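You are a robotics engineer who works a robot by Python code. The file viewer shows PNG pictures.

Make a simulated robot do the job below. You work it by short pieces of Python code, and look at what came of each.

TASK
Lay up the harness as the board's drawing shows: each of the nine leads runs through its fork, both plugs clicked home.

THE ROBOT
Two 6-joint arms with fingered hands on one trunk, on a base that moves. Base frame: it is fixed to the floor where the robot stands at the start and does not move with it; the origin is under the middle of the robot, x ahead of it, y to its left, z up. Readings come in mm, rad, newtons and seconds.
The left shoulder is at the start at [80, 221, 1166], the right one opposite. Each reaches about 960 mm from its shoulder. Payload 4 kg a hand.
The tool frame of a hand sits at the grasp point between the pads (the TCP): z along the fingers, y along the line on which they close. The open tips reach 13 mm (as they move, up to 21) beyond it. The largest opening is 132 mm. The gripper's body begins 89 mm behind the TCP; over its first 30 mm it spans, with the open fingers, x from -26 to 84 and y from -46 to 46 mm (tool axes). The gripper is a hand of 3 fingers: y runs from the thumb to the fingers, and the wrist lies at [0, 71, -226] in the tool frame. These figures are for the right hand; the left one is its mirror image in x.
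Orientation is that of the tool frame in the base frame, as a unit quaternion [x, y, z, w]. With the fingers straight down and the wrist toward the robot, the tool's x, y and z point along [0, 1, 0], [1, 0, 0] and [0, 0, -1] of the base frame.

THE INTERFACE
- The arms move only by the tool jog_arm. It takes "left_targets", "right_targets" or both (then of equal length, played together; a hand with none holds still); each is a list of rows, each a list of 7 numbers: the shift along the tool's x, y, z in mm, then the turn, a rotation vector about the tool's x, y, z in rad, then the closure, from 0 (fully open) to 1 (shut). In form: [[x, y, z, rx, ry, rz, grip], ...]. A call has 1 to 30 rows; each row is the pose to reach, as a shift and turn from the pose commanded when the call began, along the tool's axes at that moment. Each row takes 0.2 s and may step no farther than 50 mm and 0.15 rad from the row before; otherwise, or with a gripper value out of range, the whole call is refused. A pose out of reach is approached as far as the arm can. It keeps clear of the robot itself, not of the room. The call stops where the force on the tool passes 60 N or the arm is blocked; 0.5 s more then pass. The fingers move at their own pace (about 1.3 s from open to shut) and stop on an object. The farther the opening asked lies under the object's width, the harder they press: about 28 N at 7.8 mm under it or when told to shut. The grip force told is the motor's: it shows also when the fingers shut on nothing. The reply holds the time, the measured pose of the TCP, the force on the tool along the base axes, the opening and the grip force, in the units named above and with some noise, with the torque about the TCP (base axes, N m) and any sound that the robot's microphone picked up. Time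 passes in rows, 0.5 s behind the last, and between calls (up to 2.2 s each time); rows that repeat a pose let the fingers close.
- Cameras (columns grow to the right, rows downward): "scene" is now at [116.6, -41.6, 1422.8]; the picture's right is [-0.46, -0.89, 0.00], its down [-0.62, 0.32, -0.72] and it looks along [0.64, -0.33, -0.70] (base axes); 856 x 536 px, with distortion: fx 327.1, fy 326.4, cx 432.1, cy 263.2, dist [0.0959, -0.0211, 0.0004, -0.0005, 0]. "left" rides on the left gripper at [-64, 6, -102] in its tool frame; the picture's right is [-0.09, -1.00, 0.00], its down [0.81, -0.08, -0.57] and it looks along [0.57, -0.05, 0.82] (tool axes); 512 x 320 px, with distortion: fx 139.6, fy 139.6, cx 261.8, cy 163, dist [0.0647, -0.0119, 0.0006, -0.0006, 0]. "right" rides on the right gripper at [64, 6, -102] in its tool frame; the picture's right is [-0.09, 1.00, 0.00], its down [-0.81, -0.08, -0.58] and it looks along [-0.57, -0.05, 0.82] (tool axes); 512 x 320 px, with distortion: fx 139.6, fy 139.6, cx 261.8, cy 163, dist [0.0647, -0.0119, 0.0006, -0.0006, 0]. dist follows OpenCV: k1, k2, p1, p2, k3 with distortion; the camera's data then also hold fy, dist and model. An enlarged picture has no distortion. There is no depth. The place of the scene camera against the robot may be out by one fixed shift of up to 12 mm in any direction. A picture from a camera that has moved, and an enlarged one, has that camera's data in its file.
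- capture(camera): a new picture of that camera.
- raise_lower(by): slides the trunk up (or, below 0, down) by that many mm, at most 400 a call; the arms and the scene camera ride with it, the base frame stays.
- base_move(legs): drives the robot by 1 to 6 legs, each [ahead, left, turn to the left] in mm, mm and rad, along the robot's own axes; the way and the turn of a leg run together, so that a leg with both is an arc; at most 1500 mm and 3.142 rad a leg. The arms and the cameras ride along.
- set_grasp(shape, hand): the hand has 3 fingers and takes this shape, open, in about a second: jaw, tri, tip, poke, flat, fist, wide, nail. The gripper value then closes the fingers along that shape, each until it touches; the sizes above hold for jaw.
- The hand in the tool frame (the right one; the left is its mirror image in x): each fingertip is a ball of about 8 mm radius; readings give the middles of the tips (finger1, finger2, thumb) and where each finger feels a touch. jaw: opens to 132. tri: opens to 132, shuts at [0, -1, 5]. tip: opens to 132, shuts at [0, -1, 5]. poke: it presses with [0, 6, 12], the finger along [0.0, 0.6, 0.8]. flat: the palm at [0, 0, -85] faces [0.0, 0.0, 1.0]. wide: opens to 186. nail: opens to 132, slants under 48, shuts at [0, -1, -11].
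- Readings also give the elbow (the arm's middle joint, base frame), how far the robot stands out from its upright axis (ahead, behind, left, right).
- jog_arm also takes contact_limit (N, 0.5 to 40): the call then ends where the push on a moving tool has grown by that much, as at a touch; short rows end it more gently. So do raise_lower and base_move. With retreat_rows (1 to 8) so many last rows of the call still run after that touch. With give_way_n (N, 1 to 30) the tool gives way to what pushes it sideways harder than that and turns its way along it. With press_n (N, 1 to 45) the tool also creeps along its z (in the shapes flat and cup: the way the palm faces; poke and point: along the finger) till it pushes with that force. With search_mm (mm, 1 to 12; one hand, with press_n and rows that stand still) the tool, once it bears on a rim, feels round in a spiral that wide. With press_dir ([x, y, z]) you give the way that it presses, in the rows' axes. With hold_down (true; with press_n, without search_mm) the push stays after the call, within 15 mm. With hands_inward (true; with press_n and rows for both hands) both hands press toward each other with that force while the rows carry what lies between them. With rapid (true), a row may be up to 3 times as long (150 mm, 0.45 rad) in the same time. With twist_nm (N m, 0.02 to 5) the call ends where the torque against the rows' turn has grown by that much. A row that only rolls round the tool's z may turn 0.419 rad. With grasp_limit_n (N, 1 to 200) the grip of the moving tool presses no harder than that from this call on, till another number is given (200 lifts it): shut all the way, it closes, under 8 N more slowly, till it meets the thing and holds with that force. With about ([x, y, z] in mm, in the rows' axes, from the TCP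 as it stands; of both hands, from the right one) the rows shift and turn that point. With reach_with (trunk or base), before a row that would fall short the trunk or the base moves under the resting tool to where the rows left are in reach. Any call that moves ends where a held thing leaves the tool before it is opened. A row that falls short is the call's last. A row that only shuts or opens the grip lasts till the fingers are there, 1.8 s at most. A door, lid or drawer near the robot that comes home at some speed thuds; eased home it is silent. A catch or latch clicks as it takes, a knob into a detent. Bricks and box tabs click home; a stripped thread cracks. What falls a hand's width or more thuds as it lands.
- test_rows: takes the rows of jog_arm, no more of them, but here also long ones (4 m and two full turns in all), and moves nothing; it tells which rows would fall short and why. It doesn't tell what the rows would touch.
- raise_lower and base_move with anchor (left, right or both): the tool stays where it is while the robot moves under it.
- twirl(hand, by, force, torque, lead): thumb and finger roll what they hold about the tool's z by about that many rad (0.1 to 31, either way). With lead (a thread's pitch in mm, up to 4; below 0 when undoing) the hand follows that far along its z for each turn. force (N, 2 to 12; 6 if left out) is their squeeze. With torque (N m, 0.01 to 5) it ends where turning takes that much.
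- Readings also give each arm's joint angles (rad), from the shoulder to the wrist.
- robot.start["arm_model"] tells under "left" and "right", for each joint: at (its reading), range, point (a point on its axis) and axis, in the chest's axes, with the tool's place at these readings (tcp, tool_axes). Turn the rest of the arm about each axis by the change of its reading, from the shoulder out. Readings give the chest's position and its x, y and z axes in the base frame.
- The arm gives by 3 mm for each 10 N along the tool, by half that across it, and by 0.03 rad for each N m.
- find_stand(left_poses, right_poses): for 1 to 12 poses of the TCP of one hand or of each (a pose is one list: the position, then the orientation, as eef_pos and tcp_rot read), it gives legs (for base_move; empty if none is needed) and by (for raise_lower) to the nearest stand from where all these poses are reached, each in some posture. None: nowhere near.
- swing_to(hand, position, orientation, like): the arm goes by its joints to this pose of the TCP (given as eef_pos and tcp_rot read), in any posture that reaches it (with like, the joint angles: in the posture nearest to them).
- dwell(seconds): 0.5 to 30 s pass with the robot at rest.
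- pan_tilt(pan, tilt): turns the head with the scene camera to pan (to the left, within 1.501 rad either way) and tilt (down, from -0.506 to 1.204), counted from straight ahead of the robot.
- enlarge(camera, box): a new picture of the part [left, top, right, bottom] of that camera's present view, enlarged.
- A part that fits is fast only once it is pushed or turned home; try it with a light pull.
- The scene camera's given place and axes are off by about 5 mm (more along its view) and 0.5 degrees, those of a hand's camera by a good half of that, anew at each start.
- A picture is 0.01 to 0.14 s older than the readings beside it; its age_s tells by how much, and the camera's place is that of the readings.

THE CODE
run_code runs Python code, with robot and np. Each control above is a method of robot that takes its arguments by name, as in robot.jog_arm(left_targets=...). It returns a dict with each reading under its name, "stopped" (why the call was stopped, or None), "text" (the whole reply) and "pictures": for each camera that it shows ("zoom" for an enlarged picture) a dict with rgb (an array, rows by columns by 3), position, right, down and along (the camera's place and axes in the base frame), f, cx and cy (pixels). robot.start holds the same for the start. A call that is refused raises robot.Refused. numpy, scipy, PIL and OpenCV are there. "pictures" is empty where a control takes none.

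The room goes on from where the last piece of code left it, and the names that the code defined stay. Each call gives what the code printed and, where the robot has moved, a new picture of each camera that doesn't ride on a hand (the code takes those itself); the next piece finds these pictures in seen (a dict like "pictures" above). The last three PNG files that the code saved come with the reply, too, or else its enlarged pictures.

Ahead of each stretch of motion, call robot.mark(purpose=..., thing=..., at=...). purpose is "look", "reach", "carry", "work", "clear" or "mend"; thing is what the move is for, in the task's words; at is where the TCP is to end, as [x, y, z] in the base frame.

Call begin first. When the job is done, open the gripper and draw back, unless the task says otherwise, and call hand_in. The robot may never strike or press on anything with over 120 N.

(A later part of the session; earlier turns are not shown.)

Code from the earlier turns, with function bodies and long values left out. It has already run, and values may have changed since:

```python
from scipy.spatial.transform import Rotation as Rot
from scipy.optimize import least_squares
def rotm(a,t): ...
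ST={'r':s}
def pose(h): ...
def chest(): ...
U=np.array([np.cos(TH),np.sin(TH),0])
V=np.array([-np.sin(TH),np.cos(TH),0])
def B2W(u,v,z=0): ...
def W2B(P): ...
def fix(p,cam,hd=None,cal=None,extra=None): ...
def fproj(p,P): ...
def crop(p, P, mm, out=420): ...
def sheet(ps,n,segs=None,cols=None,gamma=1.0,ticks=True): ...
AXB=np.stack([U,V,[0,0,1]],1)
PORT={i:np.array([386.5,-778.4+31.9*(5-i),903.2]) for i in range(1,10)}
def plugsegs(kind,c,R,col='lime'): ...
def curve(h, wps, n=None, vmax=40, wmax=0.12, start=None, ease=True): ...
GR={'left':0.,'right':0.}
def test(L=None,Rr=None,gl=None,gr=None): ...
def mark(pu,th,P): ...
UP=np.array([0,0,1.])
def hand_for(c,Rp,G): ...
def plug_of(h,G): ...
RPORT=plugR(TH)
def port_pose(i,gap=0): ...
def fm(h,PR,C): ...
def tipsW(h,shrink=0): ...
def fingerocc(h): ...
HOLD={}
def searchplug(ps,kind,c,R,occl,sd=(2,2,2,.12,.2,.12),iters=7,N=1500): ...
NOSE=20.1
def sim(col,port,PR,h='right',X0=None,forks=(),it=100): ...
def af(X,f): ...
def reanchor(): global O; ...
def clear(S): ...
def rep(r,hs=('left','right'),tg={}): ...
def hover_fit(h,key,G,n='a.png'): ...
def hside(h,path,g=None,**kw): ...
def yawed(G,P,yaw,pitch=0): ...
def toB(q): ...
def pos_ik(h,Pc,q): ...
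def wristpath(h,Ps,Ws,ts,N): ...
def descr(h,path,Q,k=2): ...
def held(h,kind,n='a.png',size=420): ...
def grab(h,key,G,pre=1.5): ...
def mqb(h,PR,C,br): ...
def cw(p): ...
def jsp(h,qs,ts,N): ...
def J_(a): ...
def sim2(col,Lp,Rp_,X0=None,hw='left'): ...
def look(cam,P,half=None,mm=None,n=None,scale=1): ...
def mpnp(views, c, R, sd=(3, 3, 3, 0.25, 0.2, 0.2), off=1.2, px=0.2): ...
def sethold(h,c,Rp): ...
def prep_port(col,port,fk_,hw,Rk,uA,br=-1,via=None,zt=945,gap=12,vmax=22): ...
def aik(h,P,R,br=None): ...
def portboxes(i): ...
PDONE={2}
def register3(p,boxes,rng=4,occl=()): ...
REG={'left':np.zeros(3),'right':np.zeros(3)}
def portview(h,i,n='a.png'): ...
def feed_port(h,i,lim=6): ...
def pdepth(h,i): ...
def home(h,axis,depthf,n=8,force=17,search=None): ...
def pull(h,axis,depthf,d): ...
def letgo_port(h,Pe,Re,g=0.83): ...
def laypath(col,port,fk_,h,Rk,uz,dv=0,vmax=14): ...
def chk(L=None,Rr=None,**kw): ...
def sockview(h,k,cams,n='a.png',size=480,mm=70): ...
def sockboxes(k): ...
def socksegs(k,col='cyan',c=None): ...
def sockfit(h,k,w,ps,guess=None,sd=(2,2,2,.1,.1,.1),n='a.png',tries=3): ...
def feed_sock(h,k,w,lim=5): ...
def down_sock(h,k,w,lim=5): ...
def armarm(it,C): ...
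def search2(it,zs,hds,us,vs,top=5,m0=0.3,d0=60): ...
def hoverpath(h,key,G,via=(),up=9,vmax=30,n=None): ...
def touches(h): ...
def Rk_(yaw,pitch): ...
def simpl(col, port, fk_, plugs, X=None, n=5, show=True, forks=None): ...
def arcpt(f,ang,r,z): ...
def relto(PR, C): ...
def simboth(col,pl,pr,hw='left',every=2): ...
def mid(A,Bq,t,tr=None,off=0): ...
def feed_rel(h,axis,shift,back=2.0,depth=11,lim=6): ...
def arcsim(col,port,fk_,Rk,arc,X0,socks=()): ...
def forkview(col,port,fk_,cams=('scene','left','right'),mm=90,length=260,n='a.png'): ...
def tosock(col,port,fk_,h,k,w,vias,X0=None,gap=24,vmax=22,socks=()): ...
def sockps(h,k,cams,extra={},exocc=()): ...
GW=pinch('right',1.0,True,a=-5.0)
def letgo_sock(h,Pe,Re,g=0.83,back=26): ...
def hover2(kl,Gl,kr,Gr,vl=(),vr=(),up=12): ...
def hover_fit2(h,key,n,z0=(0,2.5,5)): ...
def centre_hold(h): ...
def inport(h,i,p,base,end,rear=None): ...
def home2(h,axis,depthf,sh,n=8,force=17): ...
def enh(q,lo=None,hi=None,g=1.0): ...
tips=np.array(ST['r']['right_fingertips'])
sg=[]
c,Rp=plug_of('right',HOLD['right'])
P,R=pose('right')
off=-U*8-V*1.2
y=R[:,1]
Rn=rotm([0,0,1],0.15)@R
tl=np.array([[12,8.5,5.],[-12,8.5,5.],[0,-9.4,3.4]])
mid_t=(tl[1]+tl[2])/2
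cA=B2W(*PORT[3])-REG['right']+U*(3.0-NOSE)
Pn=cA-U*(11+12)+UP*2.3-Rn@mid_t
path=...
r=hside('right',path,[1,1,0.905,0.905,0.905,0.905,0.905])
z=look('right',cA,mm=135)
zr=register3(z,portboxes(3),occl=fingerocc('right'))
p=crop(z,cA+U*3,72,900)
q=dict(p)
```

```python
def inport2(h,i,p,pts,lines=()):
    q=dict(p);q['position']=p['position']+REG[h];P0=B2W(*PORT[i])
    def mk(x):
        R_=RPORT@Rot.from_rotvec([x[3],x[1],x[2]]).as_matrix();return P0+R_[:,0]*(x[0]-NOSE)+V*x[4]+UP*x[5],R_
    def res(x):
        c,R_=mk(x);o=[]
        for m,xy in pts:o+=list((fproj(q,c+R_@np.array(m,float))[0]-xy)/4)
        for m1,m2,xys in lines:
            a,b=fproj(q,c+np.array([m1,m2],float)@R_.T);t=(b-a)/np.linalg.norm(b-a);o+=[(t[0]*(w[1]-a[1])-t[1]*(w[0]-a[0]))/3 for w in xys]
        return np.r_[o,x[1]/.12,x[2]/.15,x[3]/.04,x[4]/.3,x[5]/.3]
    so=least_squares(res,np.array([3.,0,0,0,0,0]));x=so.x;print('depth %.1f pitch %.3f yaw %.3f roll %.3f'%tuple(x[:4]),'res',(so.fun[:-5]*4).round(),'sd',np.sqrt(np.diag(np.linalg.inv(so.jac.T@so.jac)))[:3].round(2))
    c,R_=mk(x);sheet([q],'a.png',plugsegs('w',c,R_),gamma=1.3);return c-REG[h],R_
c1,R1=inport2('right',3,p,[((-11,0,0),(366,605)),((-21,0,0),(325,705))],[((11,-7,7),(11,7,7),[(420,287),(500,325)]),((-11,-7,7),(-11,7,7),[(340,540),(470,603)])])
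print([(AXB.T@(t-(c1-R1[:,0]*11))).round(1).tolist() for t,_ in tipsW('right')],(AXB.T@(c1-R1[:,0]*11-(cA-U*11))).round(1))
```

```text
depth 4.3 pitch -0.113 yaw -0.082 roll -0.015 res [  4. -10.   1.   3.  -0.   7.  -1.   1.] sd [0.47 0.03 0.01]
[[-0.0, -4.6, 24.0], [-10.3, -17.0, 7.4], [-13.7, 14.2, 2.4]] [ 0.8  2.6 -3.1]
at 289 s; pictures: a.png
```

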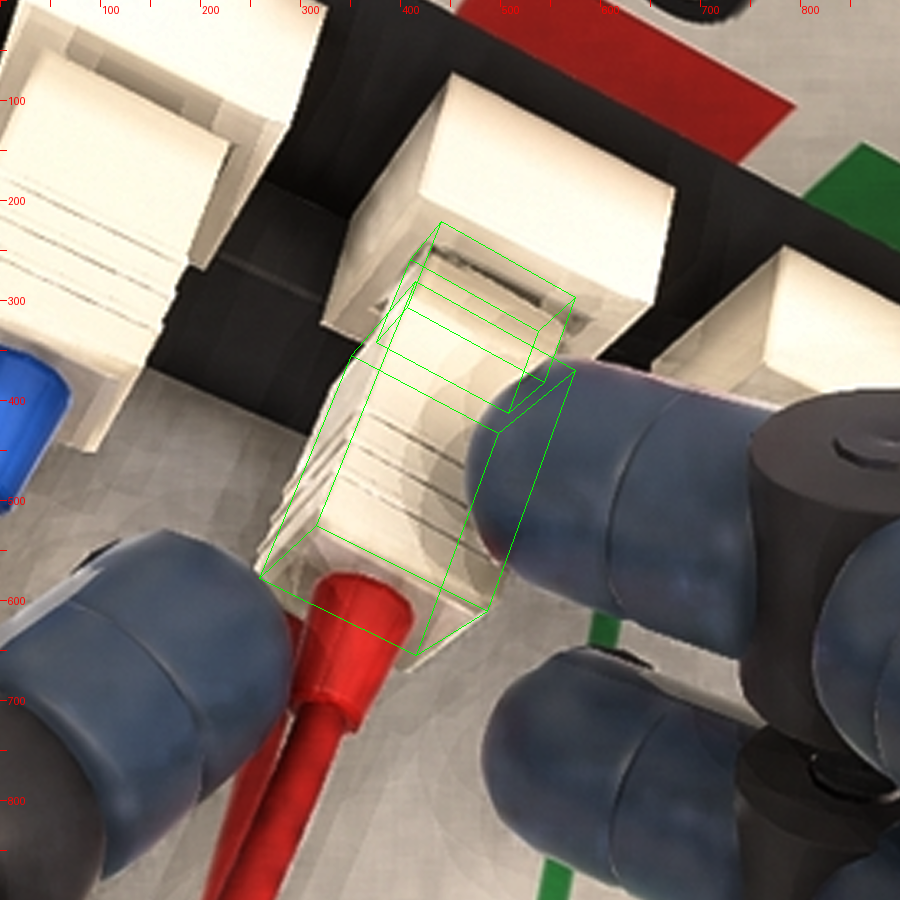

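```python
P,R=pose('right');P1=P+V*2.0-UP*2.5
mark('work','red lead white plug into port 3',P1+U*10)
path=[(P1,R)]*3+[(P1+U*d,R) for d in np.arange(1,9,1.0)]
r=hside('right',path,[0.93,0.955,0.955]+[0.955]*8,contact_limit=4);print(r['right_fingertips'],r['left_grip_width'])
def portlook(h,i,d=3):
    cA=B2W(*PORT[i])+U*(d-NOSE)
    z=look(h,cA,mm=135);zr=register3(z,portboxes(i),occl=fingerocc(h));REG[h]=zr['position']-z['position']
    p=crop(z,cA+U*3,72,900);q=dict(p);q['position']=p['position']+REG[h]
    sheet([q],'a.png',plugsegs('w',*port_pose(i,9.1-d)),gamma=1.3);return p
p=portlook('right',3)
```

```text
t 292.0 stopped  ['right_touch: [-, [-6.8, 6.9, 7.8], [-1.2, -5.3, 7.9]]']
  right [ 353.8 -708.9  911.1] F(uvz) [-3.8  1.  -0.3] w 6.8 g 0.0 miss [-1.5  0.1  0.8] 0.0
[[12.1, 11.2, 5.1], [-11.5, 11.3, 4.4], [-0.8, -12.2, 4.5]] 7.5
register right [ 0.3 -1.1  0.5] score 0.59 197
 with depth [ 0.2 -0.9  0.1]
at 292 s; pictures: scene, a.png
```

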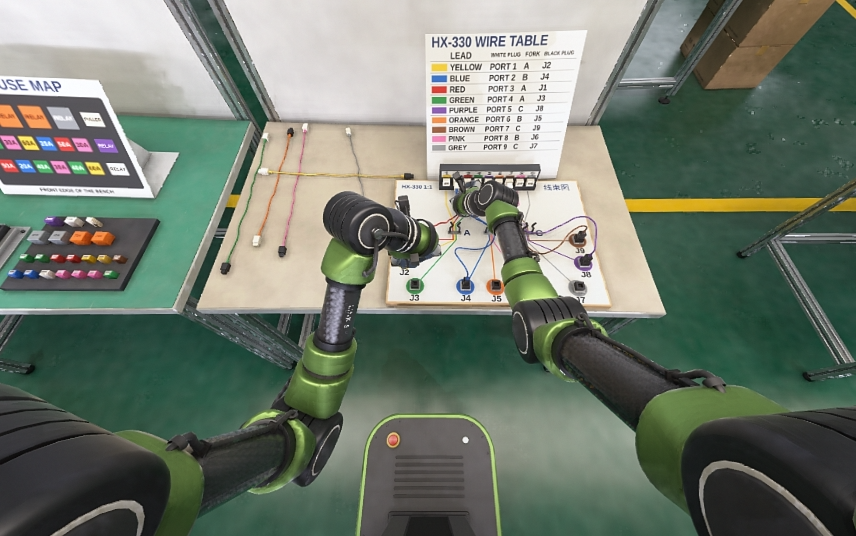

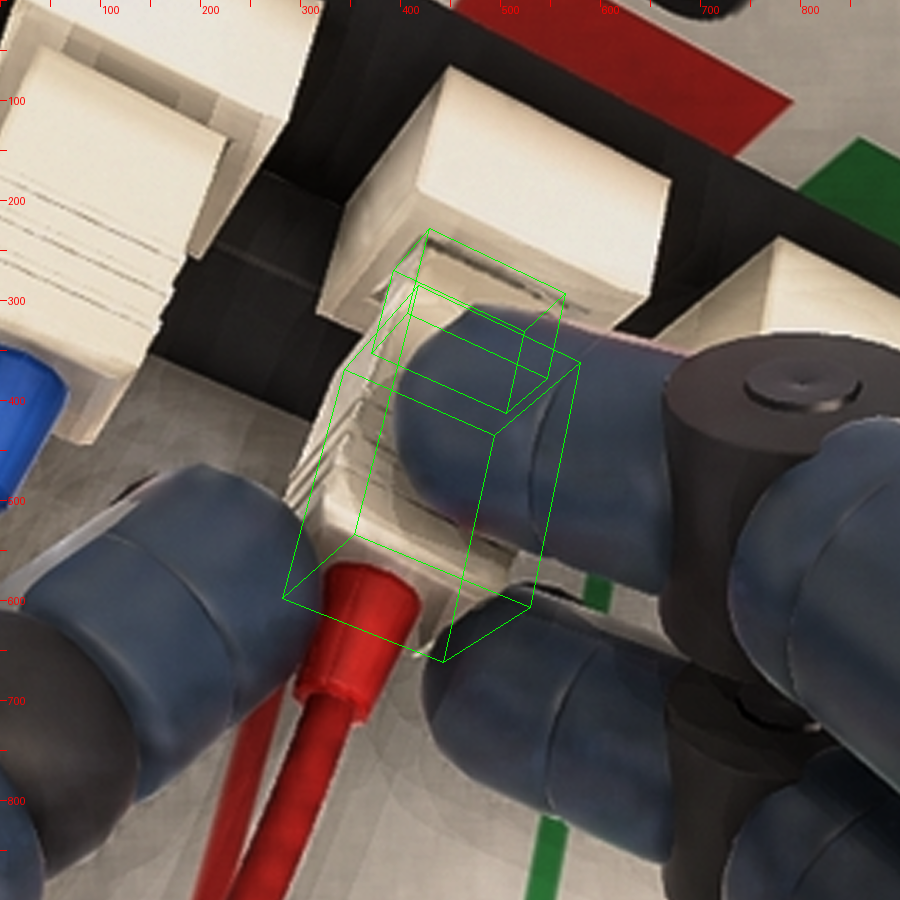

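```python
P,R=pose('right');sh=UP*2.2-V*1.5
r=hside('right',[(P+sh*0.5,R)]+[(P+sh,R)]*8,0.985,press_n=17,press_dir=(R.T@U).tolist());print(r['right_fingertips'],r['left_grip_width'])
p=portlook('right',3,9.1)
```

```text
t 294.0 stopped  ['right_mean force: [-11.48, 5.09, 3.05]', 'right_touch: [[7.2, 2.8, 14.2], [-7.0, 5.4, 4.9], [-1.5, -9.8, 7.5]]']
  right [ 359.7 -707.   912.9] F(uvz) [-15.3   2.6   3.6] w 4.8 g 4.7 miss [ 5.9  3.5 -0.4] 0.008
[[12.6, 4.9, 5.3], [-11.5, 10.3, 3.5], [-0.7, -14.1, 3.2]] 7.5
register right [-0.4 -0.2 -0.1] score 0.67 89
 with depth [ 0.1 -0.1 -0.1]
at 294 s; pictures: scene, a.png
```

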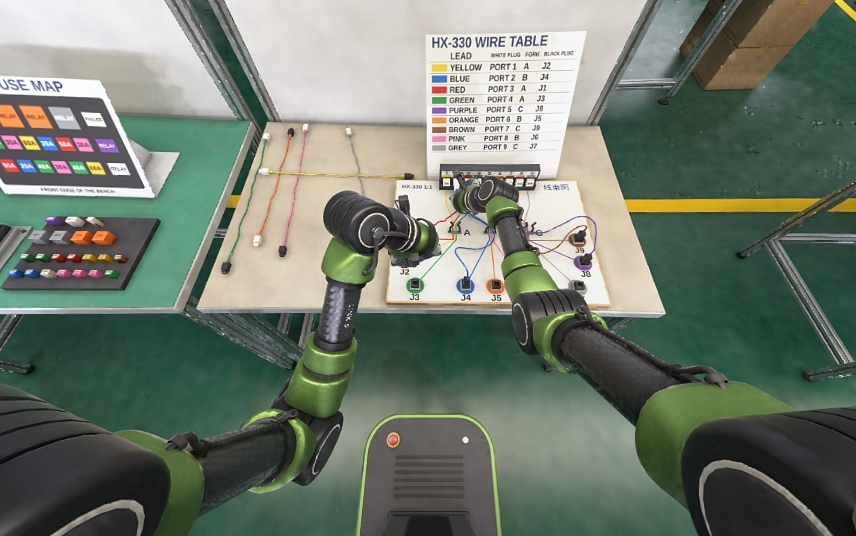

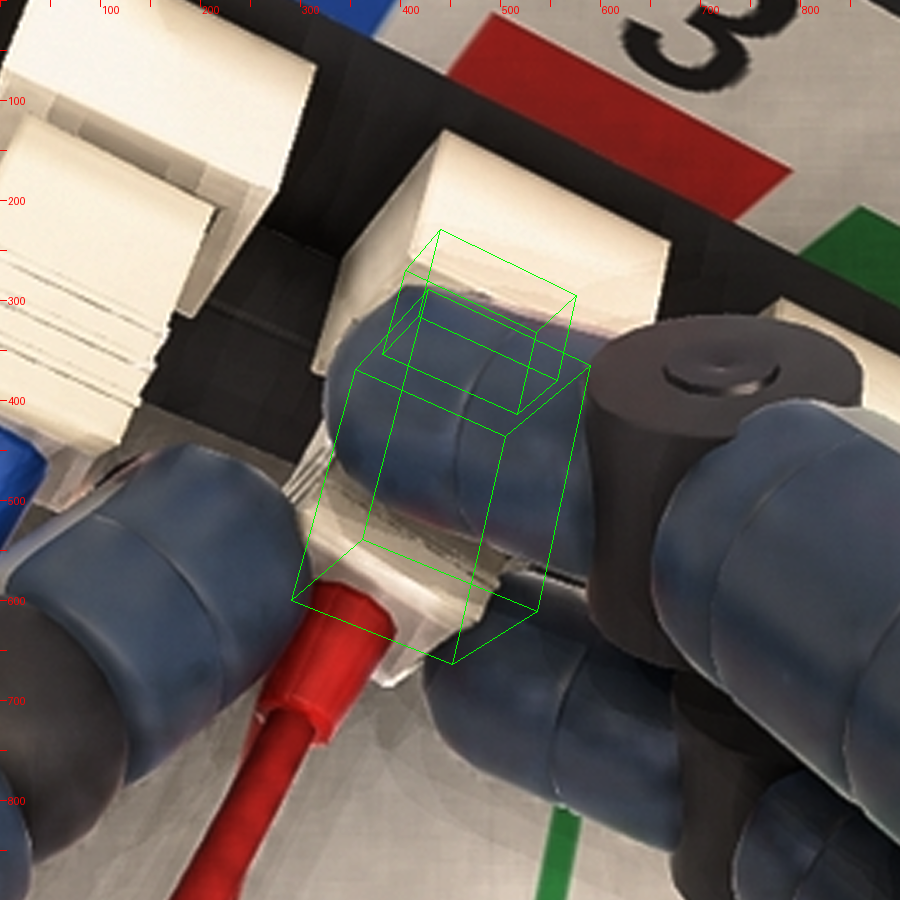

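```python
c1,R1=inport2('right',3,p,[((-11,0,0),(345,613)),((-21,0,0),(293,708))],[((-11,-7,7),(-11,7,7),[(322,540),(440,610)])])
cH=B2W(*PORT[3])-REG['right']+U*((c1+R1[:,0]*NOSE-B2W(*PORT[3])+REG['right'])@U-NOSE)
print('rear off axis',(AXB.T@(c1-R1[:,0]*11-(cH-U*11))).round(1),[(AXB.T@(t-(c1-R1[:,0]*11))).round(1).tolist() for t,_ in tipsW('right')])
```

```text
depth 6.5 pitch 0.010 yaw -0.201 roll -0.020 res [ 2. -7. -2.  8. -3.  2.] sd [0.72 0.04 0.01]
rear off axis [0.6 4.9 0.1] [[9.3, 5.0, 17.5], [-2.5, -12.4, 4.4], [-4.1, 14.0, 0.8]]
at 294 s; pictures: a.png
```

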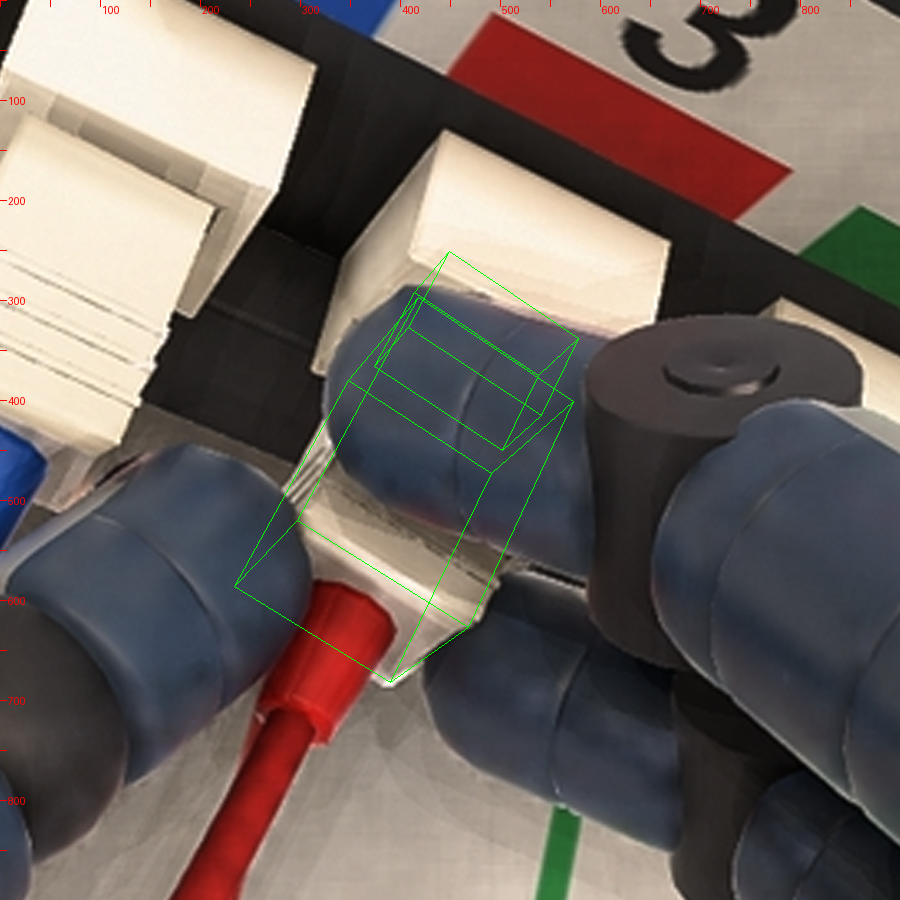

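```python
P,R=pose('right');sh=-V*4.2+UP*0.5
r=hside('right',[(P+sh*0.6,R)]+[(P+sh,R)]*7,0.985,press_n=17,press_dir=(R.T@U).tolist());print(r['right_fingertips'],r['left_grip_width'])
p=portlook('right',3,9.1)
```

```text
t 295.8 stopped  ['right_mean force: [-15.2, 9.44, 3.78]', 'right_touch: [[5.9, 2.3, 14.4], [-6.7, 4.1, 4.7], [-1.1, -9.3, 7.9]]']
  right [ 361.7 -709.1  913.3] F(uvz) [-16.4   8.2   3.5] w 5.1 g 5.1 miss [ 1.9  2.1 -0.1] 0.003
[[12.8, 3.7, 4.4], [-11.6, 8.7, 4.5], [0.1, -14.6, 5.8]] 7.5
register right [-0.4 -1.   0.1] score 0.69 81
 with depth [-0.1 -0.9  0. ]
at 296 s; pictures: scene, a.png
```

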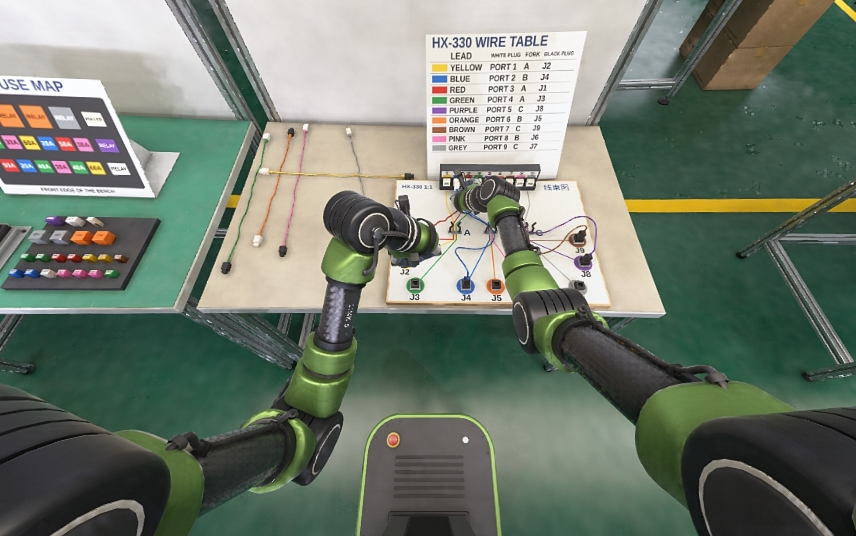

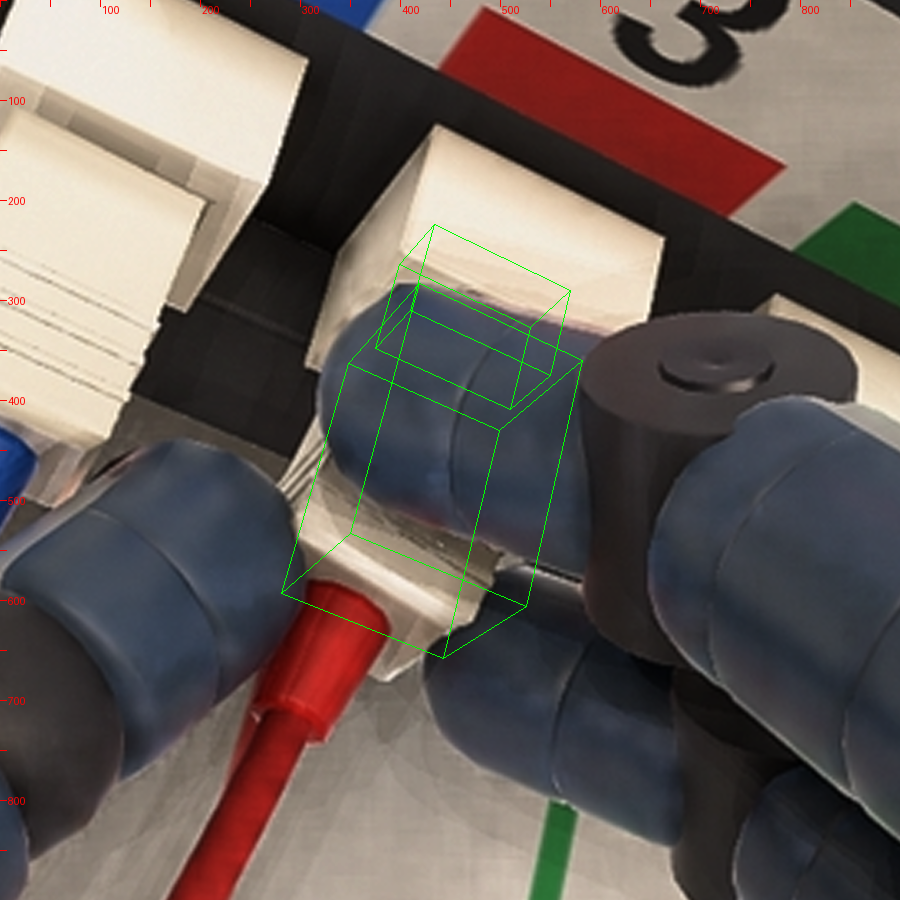

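```python
r=ST['r'];F=AXB.T@np.array(r['right_contact_force']);T=AXB.T@np.array(r['right_ft_torque'])*1000;P,R=pose('right')
Pm=W2B(P)-PORT[3]+AXB.T@REG['right'];print('F',F.round(1),'T',T.round(),'TCP from mouth',Pm.round(1),'moment about the mouth',(T+np.cross(Pm,F)).round())
print([(AXB.T@(t-B2W(*PORT[3])+REG['right'])).round(1).tolist() for t,_ in tipsW('right')])
c=B2W(*PORT[3])-U*12
z=look('right',c,mm=70)
sheet([enh(crop(z,c,44,700),g=1.2),enh(crop(look('scene',c,mm=110),c,80,700))],'a.png',None)
print(fproj(fix(robot.capture(camera='left')['pictures']['left'],'left'),c))
```

```text
F [-16.4   8.2   3.5] T [ 86. 104. 180.] TCP from mouth [-24.9   4.6  10.1] moment about the mouth [19. 25. 51.]
[[-14.0, 8.2, 18.2], [-24.5, -9.1, 3.6], [-24.1, 16.8, 0.3]]
[[ 425.8  -113.38]]
at 296 s; pictures: a.png
```

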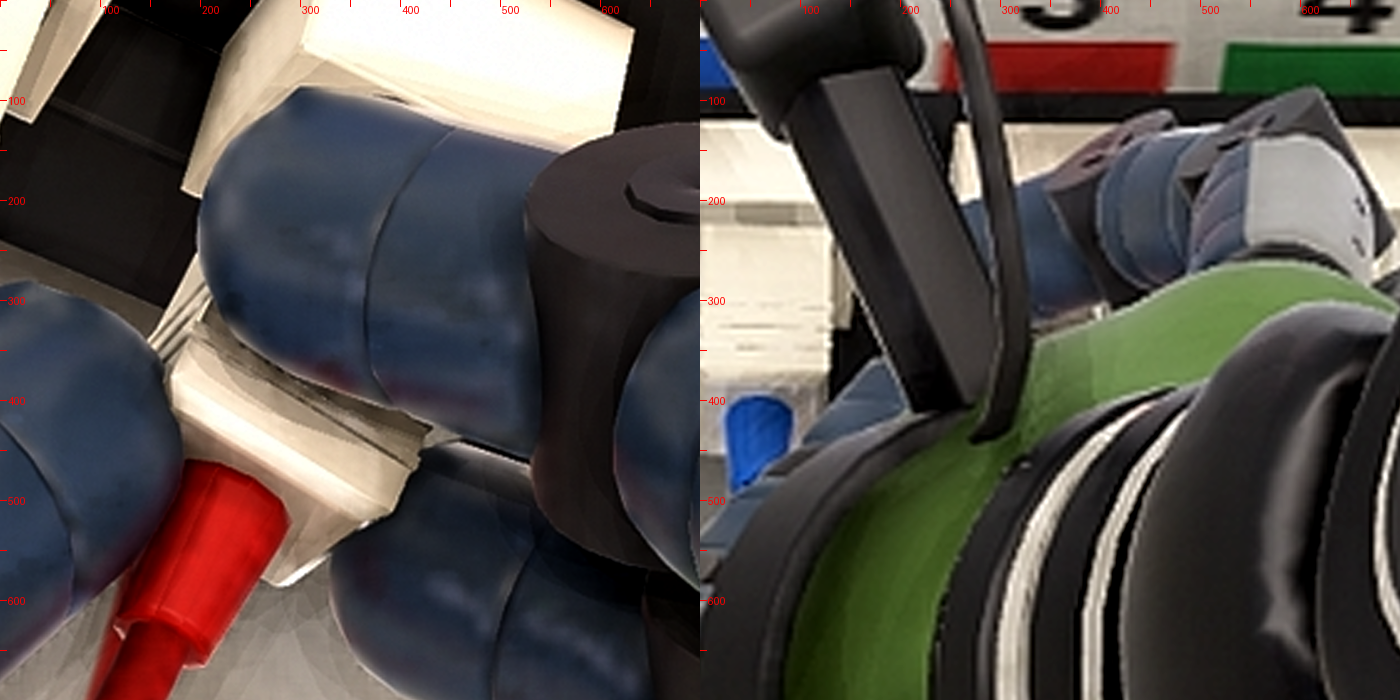

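```python
P,R=pose('right')
path=[(P+UP*1.5*t+V*0.5*t,rotm([0,0,1],0.2*t)@R) for t in(.25,.5,.75,1,1,1,1,1,1)]
chk(None,path[3:4])
r=hside('right',path,0.985,press_n=17,press_dir=(R.T@U).tolist());print(r['right_fingertips'],r['left_grip_width'])
p=portlook('right',3,9.1)
```

```text
right 1 rows; joint margin 0.55@0 jump 0.00 clear tips 8@0 fingers 37 body 63 cam 124 arm 178 q_end [-0.05  0.57  0.    0.85  0.72 -1.07  0.36]
arm-arm 134@0
right plug clearance min -15@0 end -15
t 298.3 stopped  ['right_mean force: [-14.97, 2.84, 0.59]', 'right_touch: [[6.7, 0.1, 12.8], [-8.0, 5.6, 7.1], [-2.0, -8.5, 6.1]]', 'heard: snap']
  right [ 366.1 -711.9  913.7] F(uvz) [-17.4   0.9   0.8] w 6.0 g 19.4 miss [ 4.4 -3.3 -1.1] 0.004
[[12.8, 0.9, 4.1], [-12.3, 9.3, 3.9], [-0.1, -14.4, 4.1]] 7.5
register right [-1.4 -0.4 -0.6] score 0.70 36
 with depth [-1.1 -0.  -0.3]
at 298 s; pictures: scene, a.png
```

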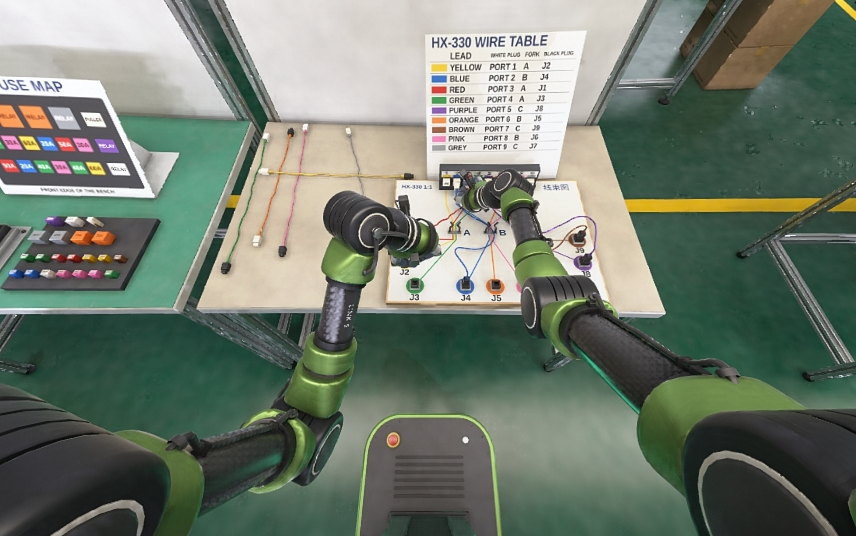

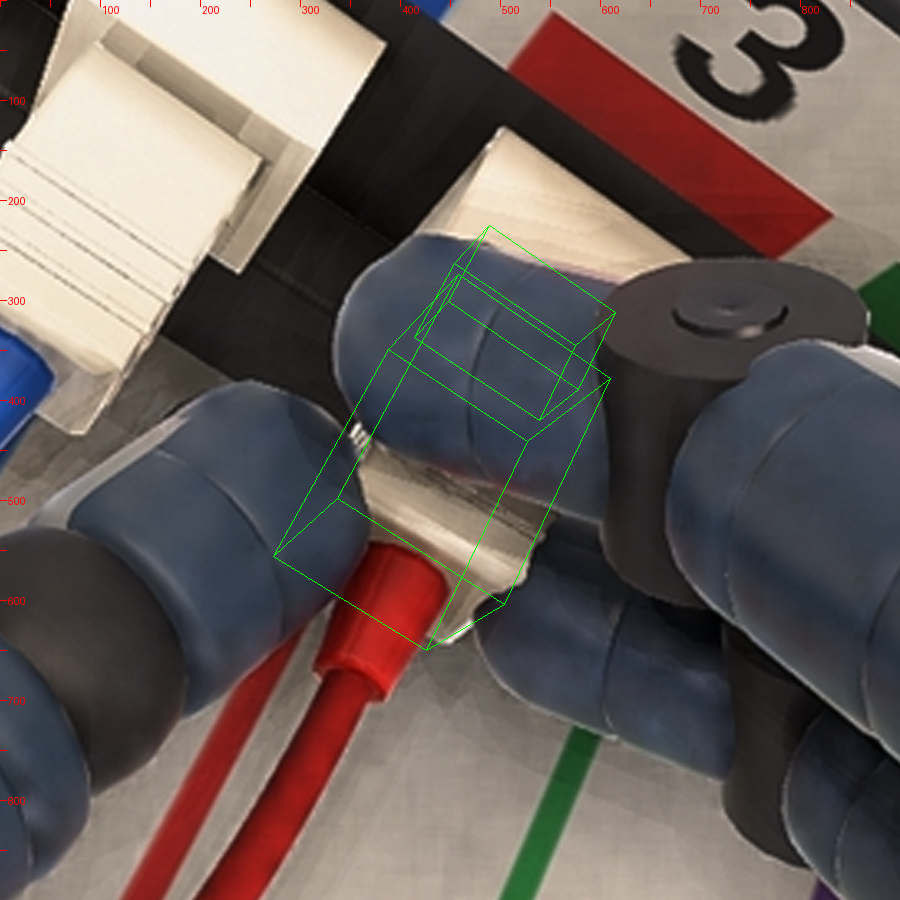

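```python
cH,RH=port_pose(3);sethold('right',cH-REG['right'],RH)
ok=pull('right',U,lambda:round(pdepth('right',3),1),12.5);print(ok,ST['r']['right_grip_width'],ST['r']['left_grip_width'])
p=portlook('right',3,9.1)
```

```text
tips [[-1.9, 10.4, 17.1], [-7.9, -11.6, 3.8], [-13.4, 14.3, 1.2]]
t 299.4 stopped  ['right_mean force: [0.25, 3.08, -2.59]', 'right_touch: [-, [-7.9, 7.2, 6.5], [0.7, -4.4, 3.6]]']
  right [ 361.6 -711.2  913.9] F(uvz) [-0.2  2.6 -2.9] w 3.5 g 21.9 miss [8.  0.7 0.2] 0.008
pull -0.2 N depth 4.6
t 300.1 stopped  ['right_mean force: [3.62, 1.45, -2.51]', 'right_touch: [-, [-8.3, 7.7, 6.9], -]']
  right [ 360.1 -712.4  913.6] F(uvz) [ 3.8  2.9 -2.3] w 3.3 g 22.4 miss [ 0.9 -1.1 -0.3] 0.005
pull 3.4 N depth 3.2
True 3.3 7.5
register right [ 0.3 -1.7  0.5] score 0.51 154
 with depth [-0.5 -1.3  1. ]
at 300 s; pictures: scene, a.png
```

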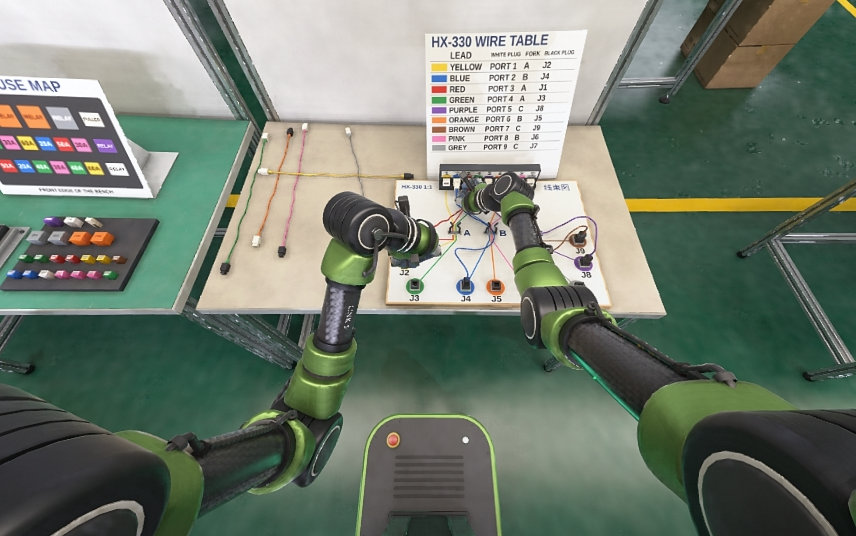

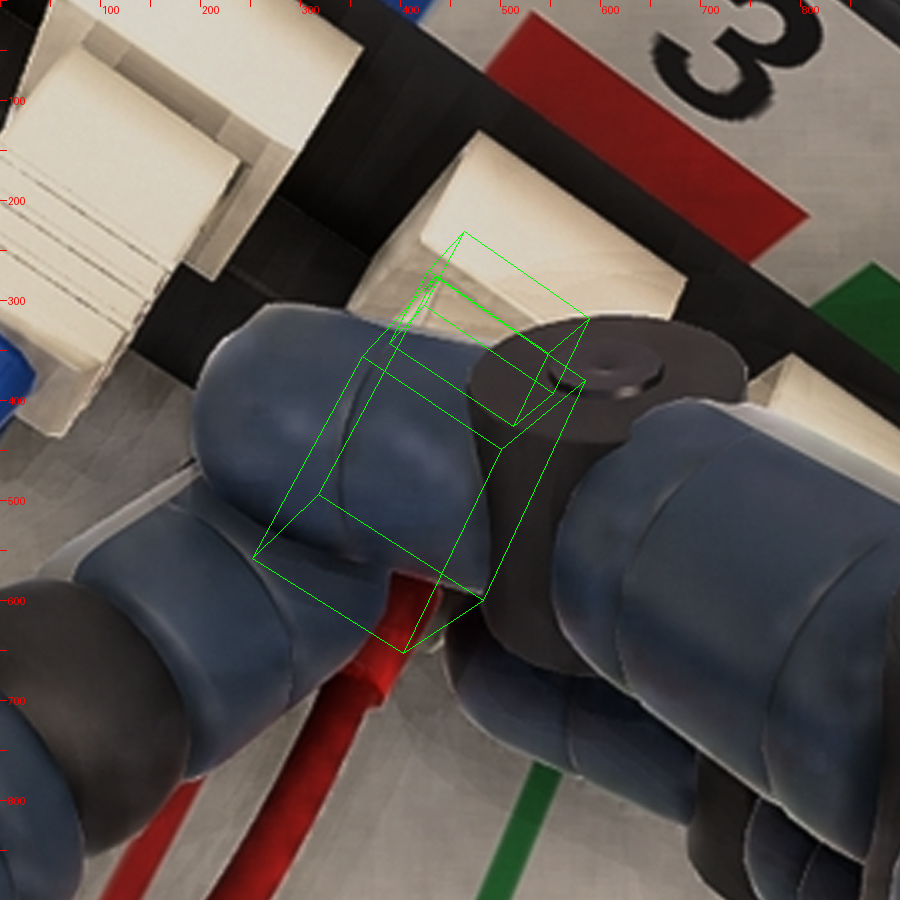

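```python
PDONE.add(3)
P,R=pose('right');Re=Rot.from_rotvec(V*0.55).as_matrix()@hand_for(*port_pose(3),GW)[1];Pe=B2W(250,-790,1050)
print(fm('right',(Pe,Re),chest()))
mark('clear','red lead white plug',Pe)
GR['right']=0.83;HOLD.pop('right')
path=[(P+U*1.8+V*1.5,R),(P+U*1.2+V*1.5+UP*1,R)]+curve('right',[(P+UP*22-U*9,R),mid((P,R),(Pe,Re),.5,.4,UP*25),(Pe,Re)],vmax=28)
if chk(None,path):
    r=hside('right',path,[0.92,0.88,0.86]+[0.83]*(len(path)-3));print(r['left_grip_width'])
    path=forkview('red',3,'A',mm=150)
    X=sim('red',3,pose('left'),'left',it=200);print(af(X,'A'));held('left','k','b.png')
```

```text
0.13 [0.0, 0.5, 1.6, 0.6, -1.9, 1.2]
right 10 rows; joint margin 0.13@9 jump 0.14 clear tips 7@0 fingers 36 body 61 cam 121 arm 174 q_end [ 0.02  0.5   0.    1.56  0.57 -1.88  1.25]
arm-arm 137@0
t 302.7 stopped  []
  right [ 250.5 -789.2 1051.5] F(uvz) [-0.8 -0.2  0.4] w 22.6 g 0.1 miss [0.5 0.8 1.5] 0.003
7.5
red {'dv': np.float64(3.5), 'z': np.float64(965.2), 'ang': 26.0, 'slope': 33.0} end [ 155. -630. 1026.]
(2.2, 947.1, 28.0)
at 303 s; pictures: scene, a.png, b.png
```

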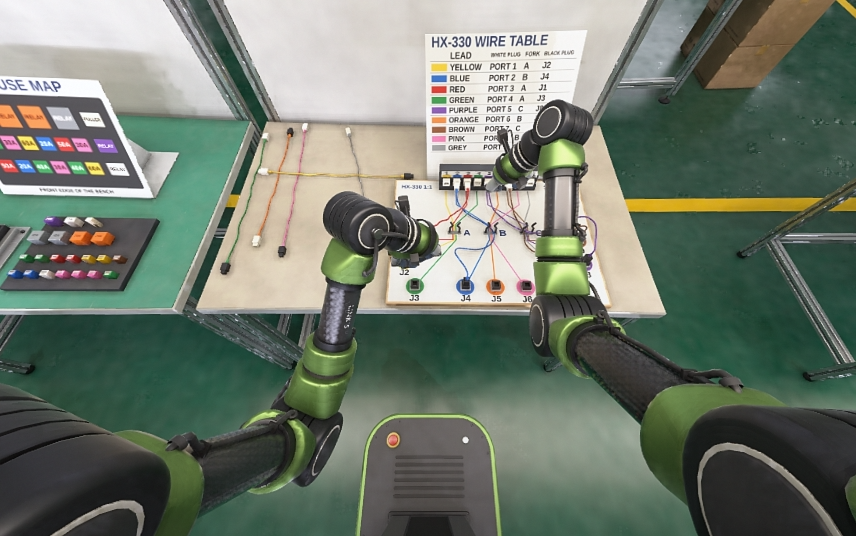

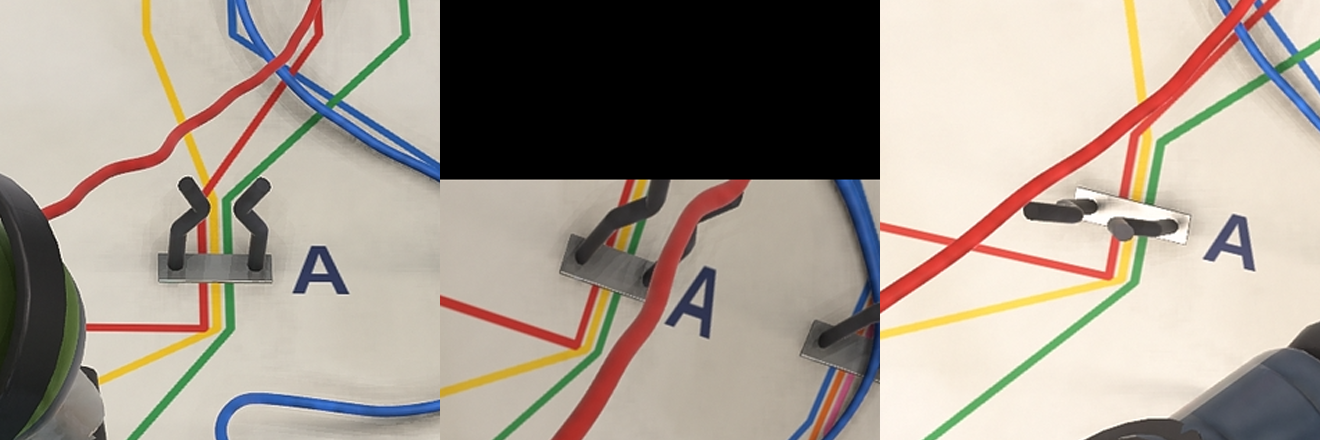

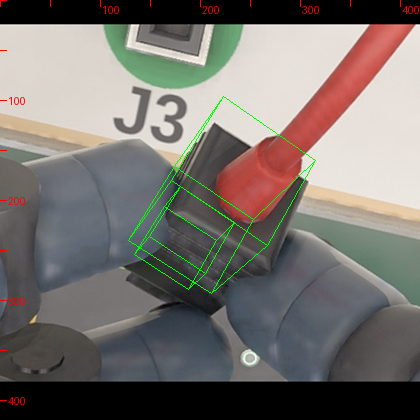

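```python
Rk=plug_of('left',HOLD['left'])[1]
wp=laypath('red',3,'A','left',Rk,[(28,920),(24,898),(22,882)],dv=-1)
pa=curve('left',wp,vmax=12)
if chk(pa,None):
    mark('work','red lead into fork A',pa[-1][0])
    r=hside('left',pa)
    path=forkview('red',3,'A',mm=110,cams=('scene','right'))
```

```text
[  28. -565. 1036.] ((-1.0, 920.1, 29.0), -12)
  [  24. -553.  999.] ((-0.9, 898.2, 29.0), -66)
  [  22. -547.  969.] ((-1.1, 882.0, 32.0), -94)
left 9 rows; joint margin 0.23@0 jump 0.03 clear tips 96@8 fingers 130 body 186 cam 199 arm 1015 q_end [-0.31 -0.12  0.    2.15 -2.6   1.47 -1.12]
arm-arm 158@0
left plug clearance min 82@8 end 82
t 305.2 stopped  ['left_touch: [[-8.6, 7.1, 4.1], [6.8, 1.2, 11.2], [-2.8, -4.8, 4.0]]']
  left [  10.8 -548.2  975.7] F(uvz) [ 0.  -0.2 -1.2] w 7.5 g 15.0 miss [-0.3 -0.3 -1.7] 0.0
red {'dv': np.float64(-6.5), 'z': np.float64(883.5), 'ang': 30.0, 'slope': 3.0} end [ 141. -618.  931.]
at 305 s; pictures: scene, a.png
```

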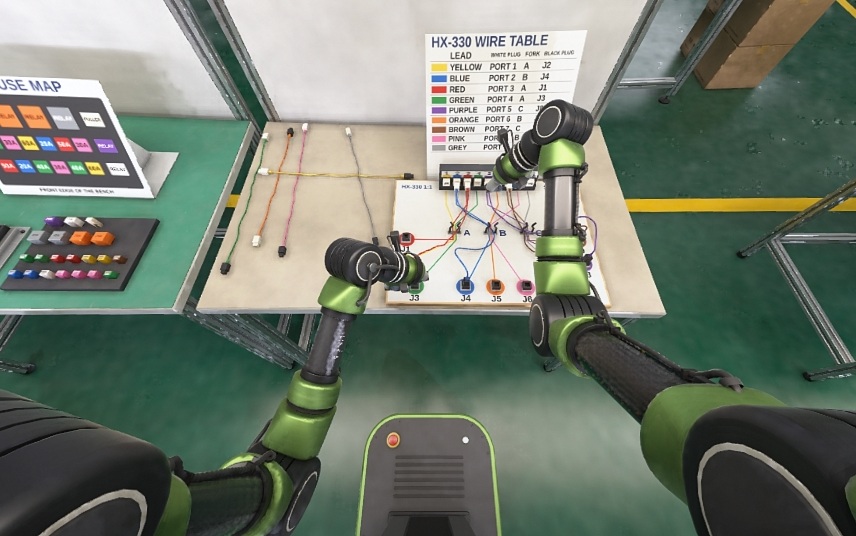

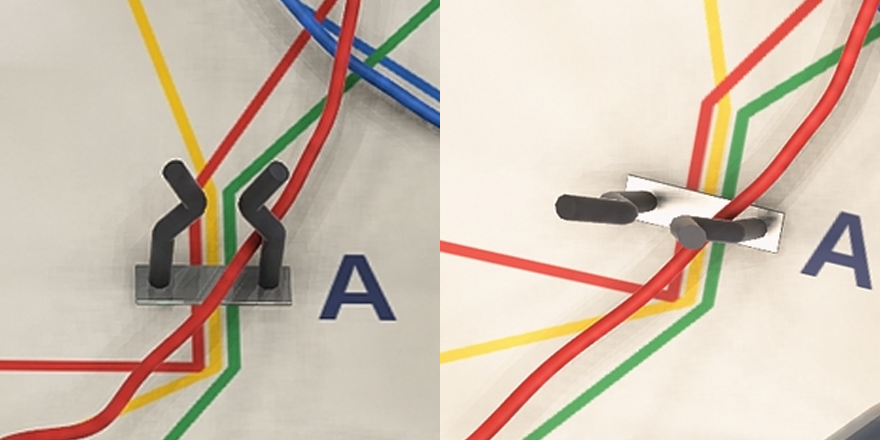

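```python
c,Rp=plug_of('left',HOLD['left']);oc=fingerocc('left')
ps=[look(cm,c,mm=90) for cm in('left','right','scene')]
c1,R1,sc_=max([searchplug(ps[:1],'k',c+Rp@np.array([0,0,2.]),Rp,oc,(1.5,1.5,2.5,.1,.2,.15)) for i in range(4)],key=lambda a:a[2])
print(Rp.T@(c1-c),Rot.from_matrix(Rp.T@R1).as_rotvec().round(2),sc_)
sheet([crop(p,c,70,440) for p in ps],'a.png',plugsegs('k',c1,R1),gamma=0.6)
sethold('left',c1,R1);touches('left')
pa,X=tosock('red',3,'A','left','J1',-U,[(55,-500,955,.1),(110,-475,950,.3),(165,-490,945,.6),(192,-520,937,.9)],socks=('J2',))
chk(pa,None);test(pa,None)
```

```text
[ 0.87 -0.22  0.67] [-0.09 -0.03 -0.05] 0.4474205698060028
tips [[-3.7, -13.4, 6.1], [9.3, 6.6, 18.4], [-3.3, 14.0, 7.1]]
left contacts on plug [[-3.3, -6.3, 7.5], [10.5, 5.1, 7.9], [-2.7, 6.9, 6.8]]
[  55. -500.  955.] (8.2, 879.6, 40.0) ten -100 {'J2': (10, 90)}
[ 110. -475.  950.] (7.6, 877.2, 45.0) ten -158 {'J2': (34, 97)}
[ 165. -490.  945.] (-9.0, 882.5, 32.0) ten -201 {'J2': (51, 108)}
[ 192. -520.  937.] (-9.4, 877.8, 22.0) ten -194 {'J2': (54, 104)}
[ 202. -534.  924.] (-9.5, 873.0, 20.0) ten -194 {'J2': (57, 92)}
[[354, -715, 903], [321, -711, 896], [290, -704, 885], [259, -695, 876], [227, -683, 873], [196, -671, 879], [170, -658, 896], [153, -642, 920], [147, -622, 947], [154, -599, 970], [170, -572, 981], [190, -547, 973], [202, -534, 946]]
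left 12 rows; joint margin 0.23@11 jump 0.18 clear tips 39@11 fingers 56 body 69 cam 115 arm 1002 q_end [-0.31 -0.05  0.    1.62 -2.38  0.38 -1.68]
arm-arm 187@11
left plug clearance min 13@11 end 13
test: every row is in reach
at 305 s; pictures: scene, a.png
```

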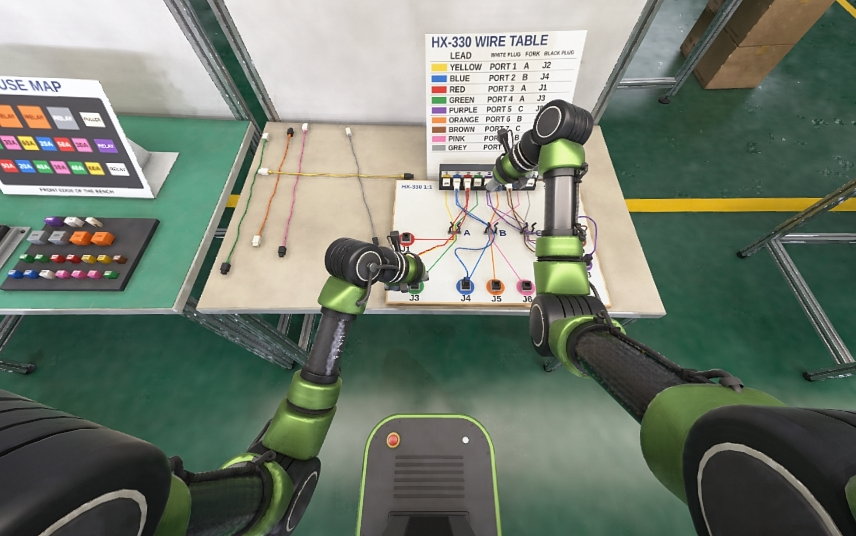

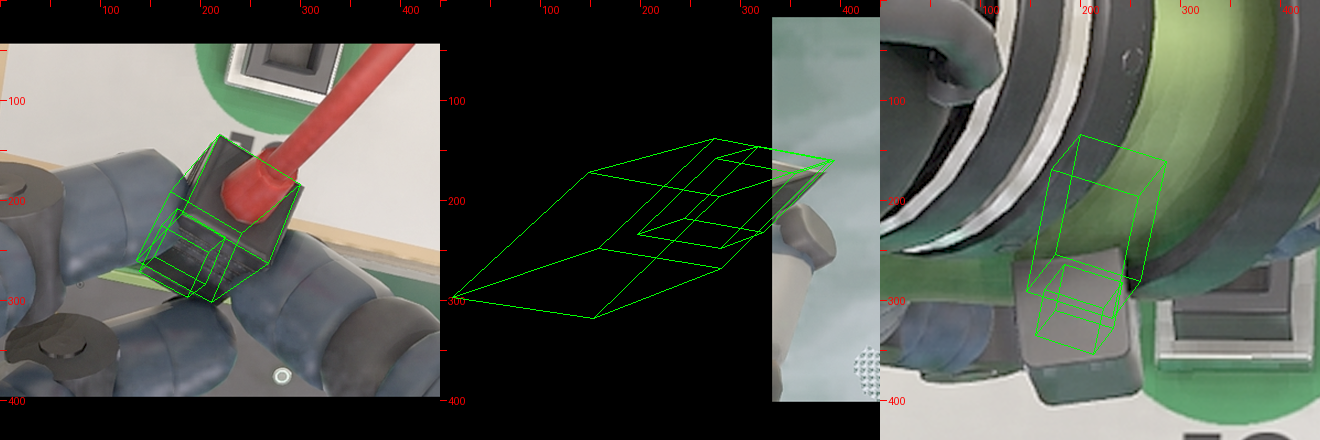

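```python
for vias in([(55,-495,955,.0),(125,-455,950,.0),(185,-455,945,.1),(200,-495,940,.4),(202,-525,935,.8)],
            [(55,-495,955,.0),(125,-455,950,.1),(205,-445,945,.3),(235,-480,940,.6),(215,-520,935,.9)]):
    pa,X=tosock('red',3,'A','left','J1',-U,vias,socks=('J2',));chk(pa,None)
```

```text
[  55. -495.  955.] (8.2, 879.2, 40.0) ten -84 {'J2': (8, 87)}
[ 125. -455.  950.] (55.6, 878.1, 72.0) ten -192 {'J2': (69, 89)}
[ 185. -455.  945.] (201.6, 977.5, 28.0) ten -264 {'J2': (103, 73)}
[ 200. -495.  940.] (174.9, 977.2, 2.0) ten -282 {'J2': (89, 70)}
[ 202. -525.  935.] (152.9, 983.0, -13.0) ten -277 {'J2': (78, 66)}
[ 202. -534.  924.] (150.5, 979.4, -21.0) ten -277 {'J2': (75, 56)}
[[354, -715, 903], [323, -705, 897], [302, -682, 885], [292, -651, 876], [292, -617, 873], [298, -584, 877], [304, -554, 891], [306, -530, 914], [297, -515, 943], [276, -510, 969], [247, -516, 982], [217, -527, 974], [202, -534, 946]]
left 17 rows; joint margin 0.23@16 jump 0.17 clear tips 39@16 fingers 56 body 69 cam 115 arm 208 q_end [-0.31 -0.05  0.    1.62 -2.38  0.38 -1.68]
arm-arm 186@15
left plug clearance min 14@16 end 14
[  55. -495.  955.] (8.2, 879.2, 40.0) ten -84 {'J2': (8, 87)}
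[ 125. -455.  950.] (58.3, 880.0, 71.0) ten -182 {'J2': (68, 92)}
[ 205. -445.  945.] (57.4, 888.9, 85.0) ten -224 {'J2': (111, 47)}
[ 235. -480.  940.] (20.1, 881.1, 46.0) ten -233 {'J2': (87, 85)}
[ 215. -520.  935.] (18.7, 874.0, 31.0) ten -226 {'J2': (59, 95)}
[ 202. -534.  924.] (18.4, 873.0, 26.0) ten -229 {'J2': (50, 92)}
[[354, -715, 903], [322, -708, 897], [293, -694, 886], [265, -677, 877], [236, -660, 873], [205, -646, 876], [176, -636, 889], [153, -625, 912], [143, -611, 941], [148, -591, 967], [166, -567, 981], [189, -545, 974], [202, -534, 946]]
left 18 rows; joint margin 0.23@17 jump 0.16 clear tips 39@17 fingers 56 body 69 cam 115 arm 196 q_end [-0.31 -0.05  0.    1.62 -2.38  0.38 -1.68]
arm-arm 186@16
left plug clearance min 14@17 end 14
at 305 s; pictures: none, as the robot has not moved
```

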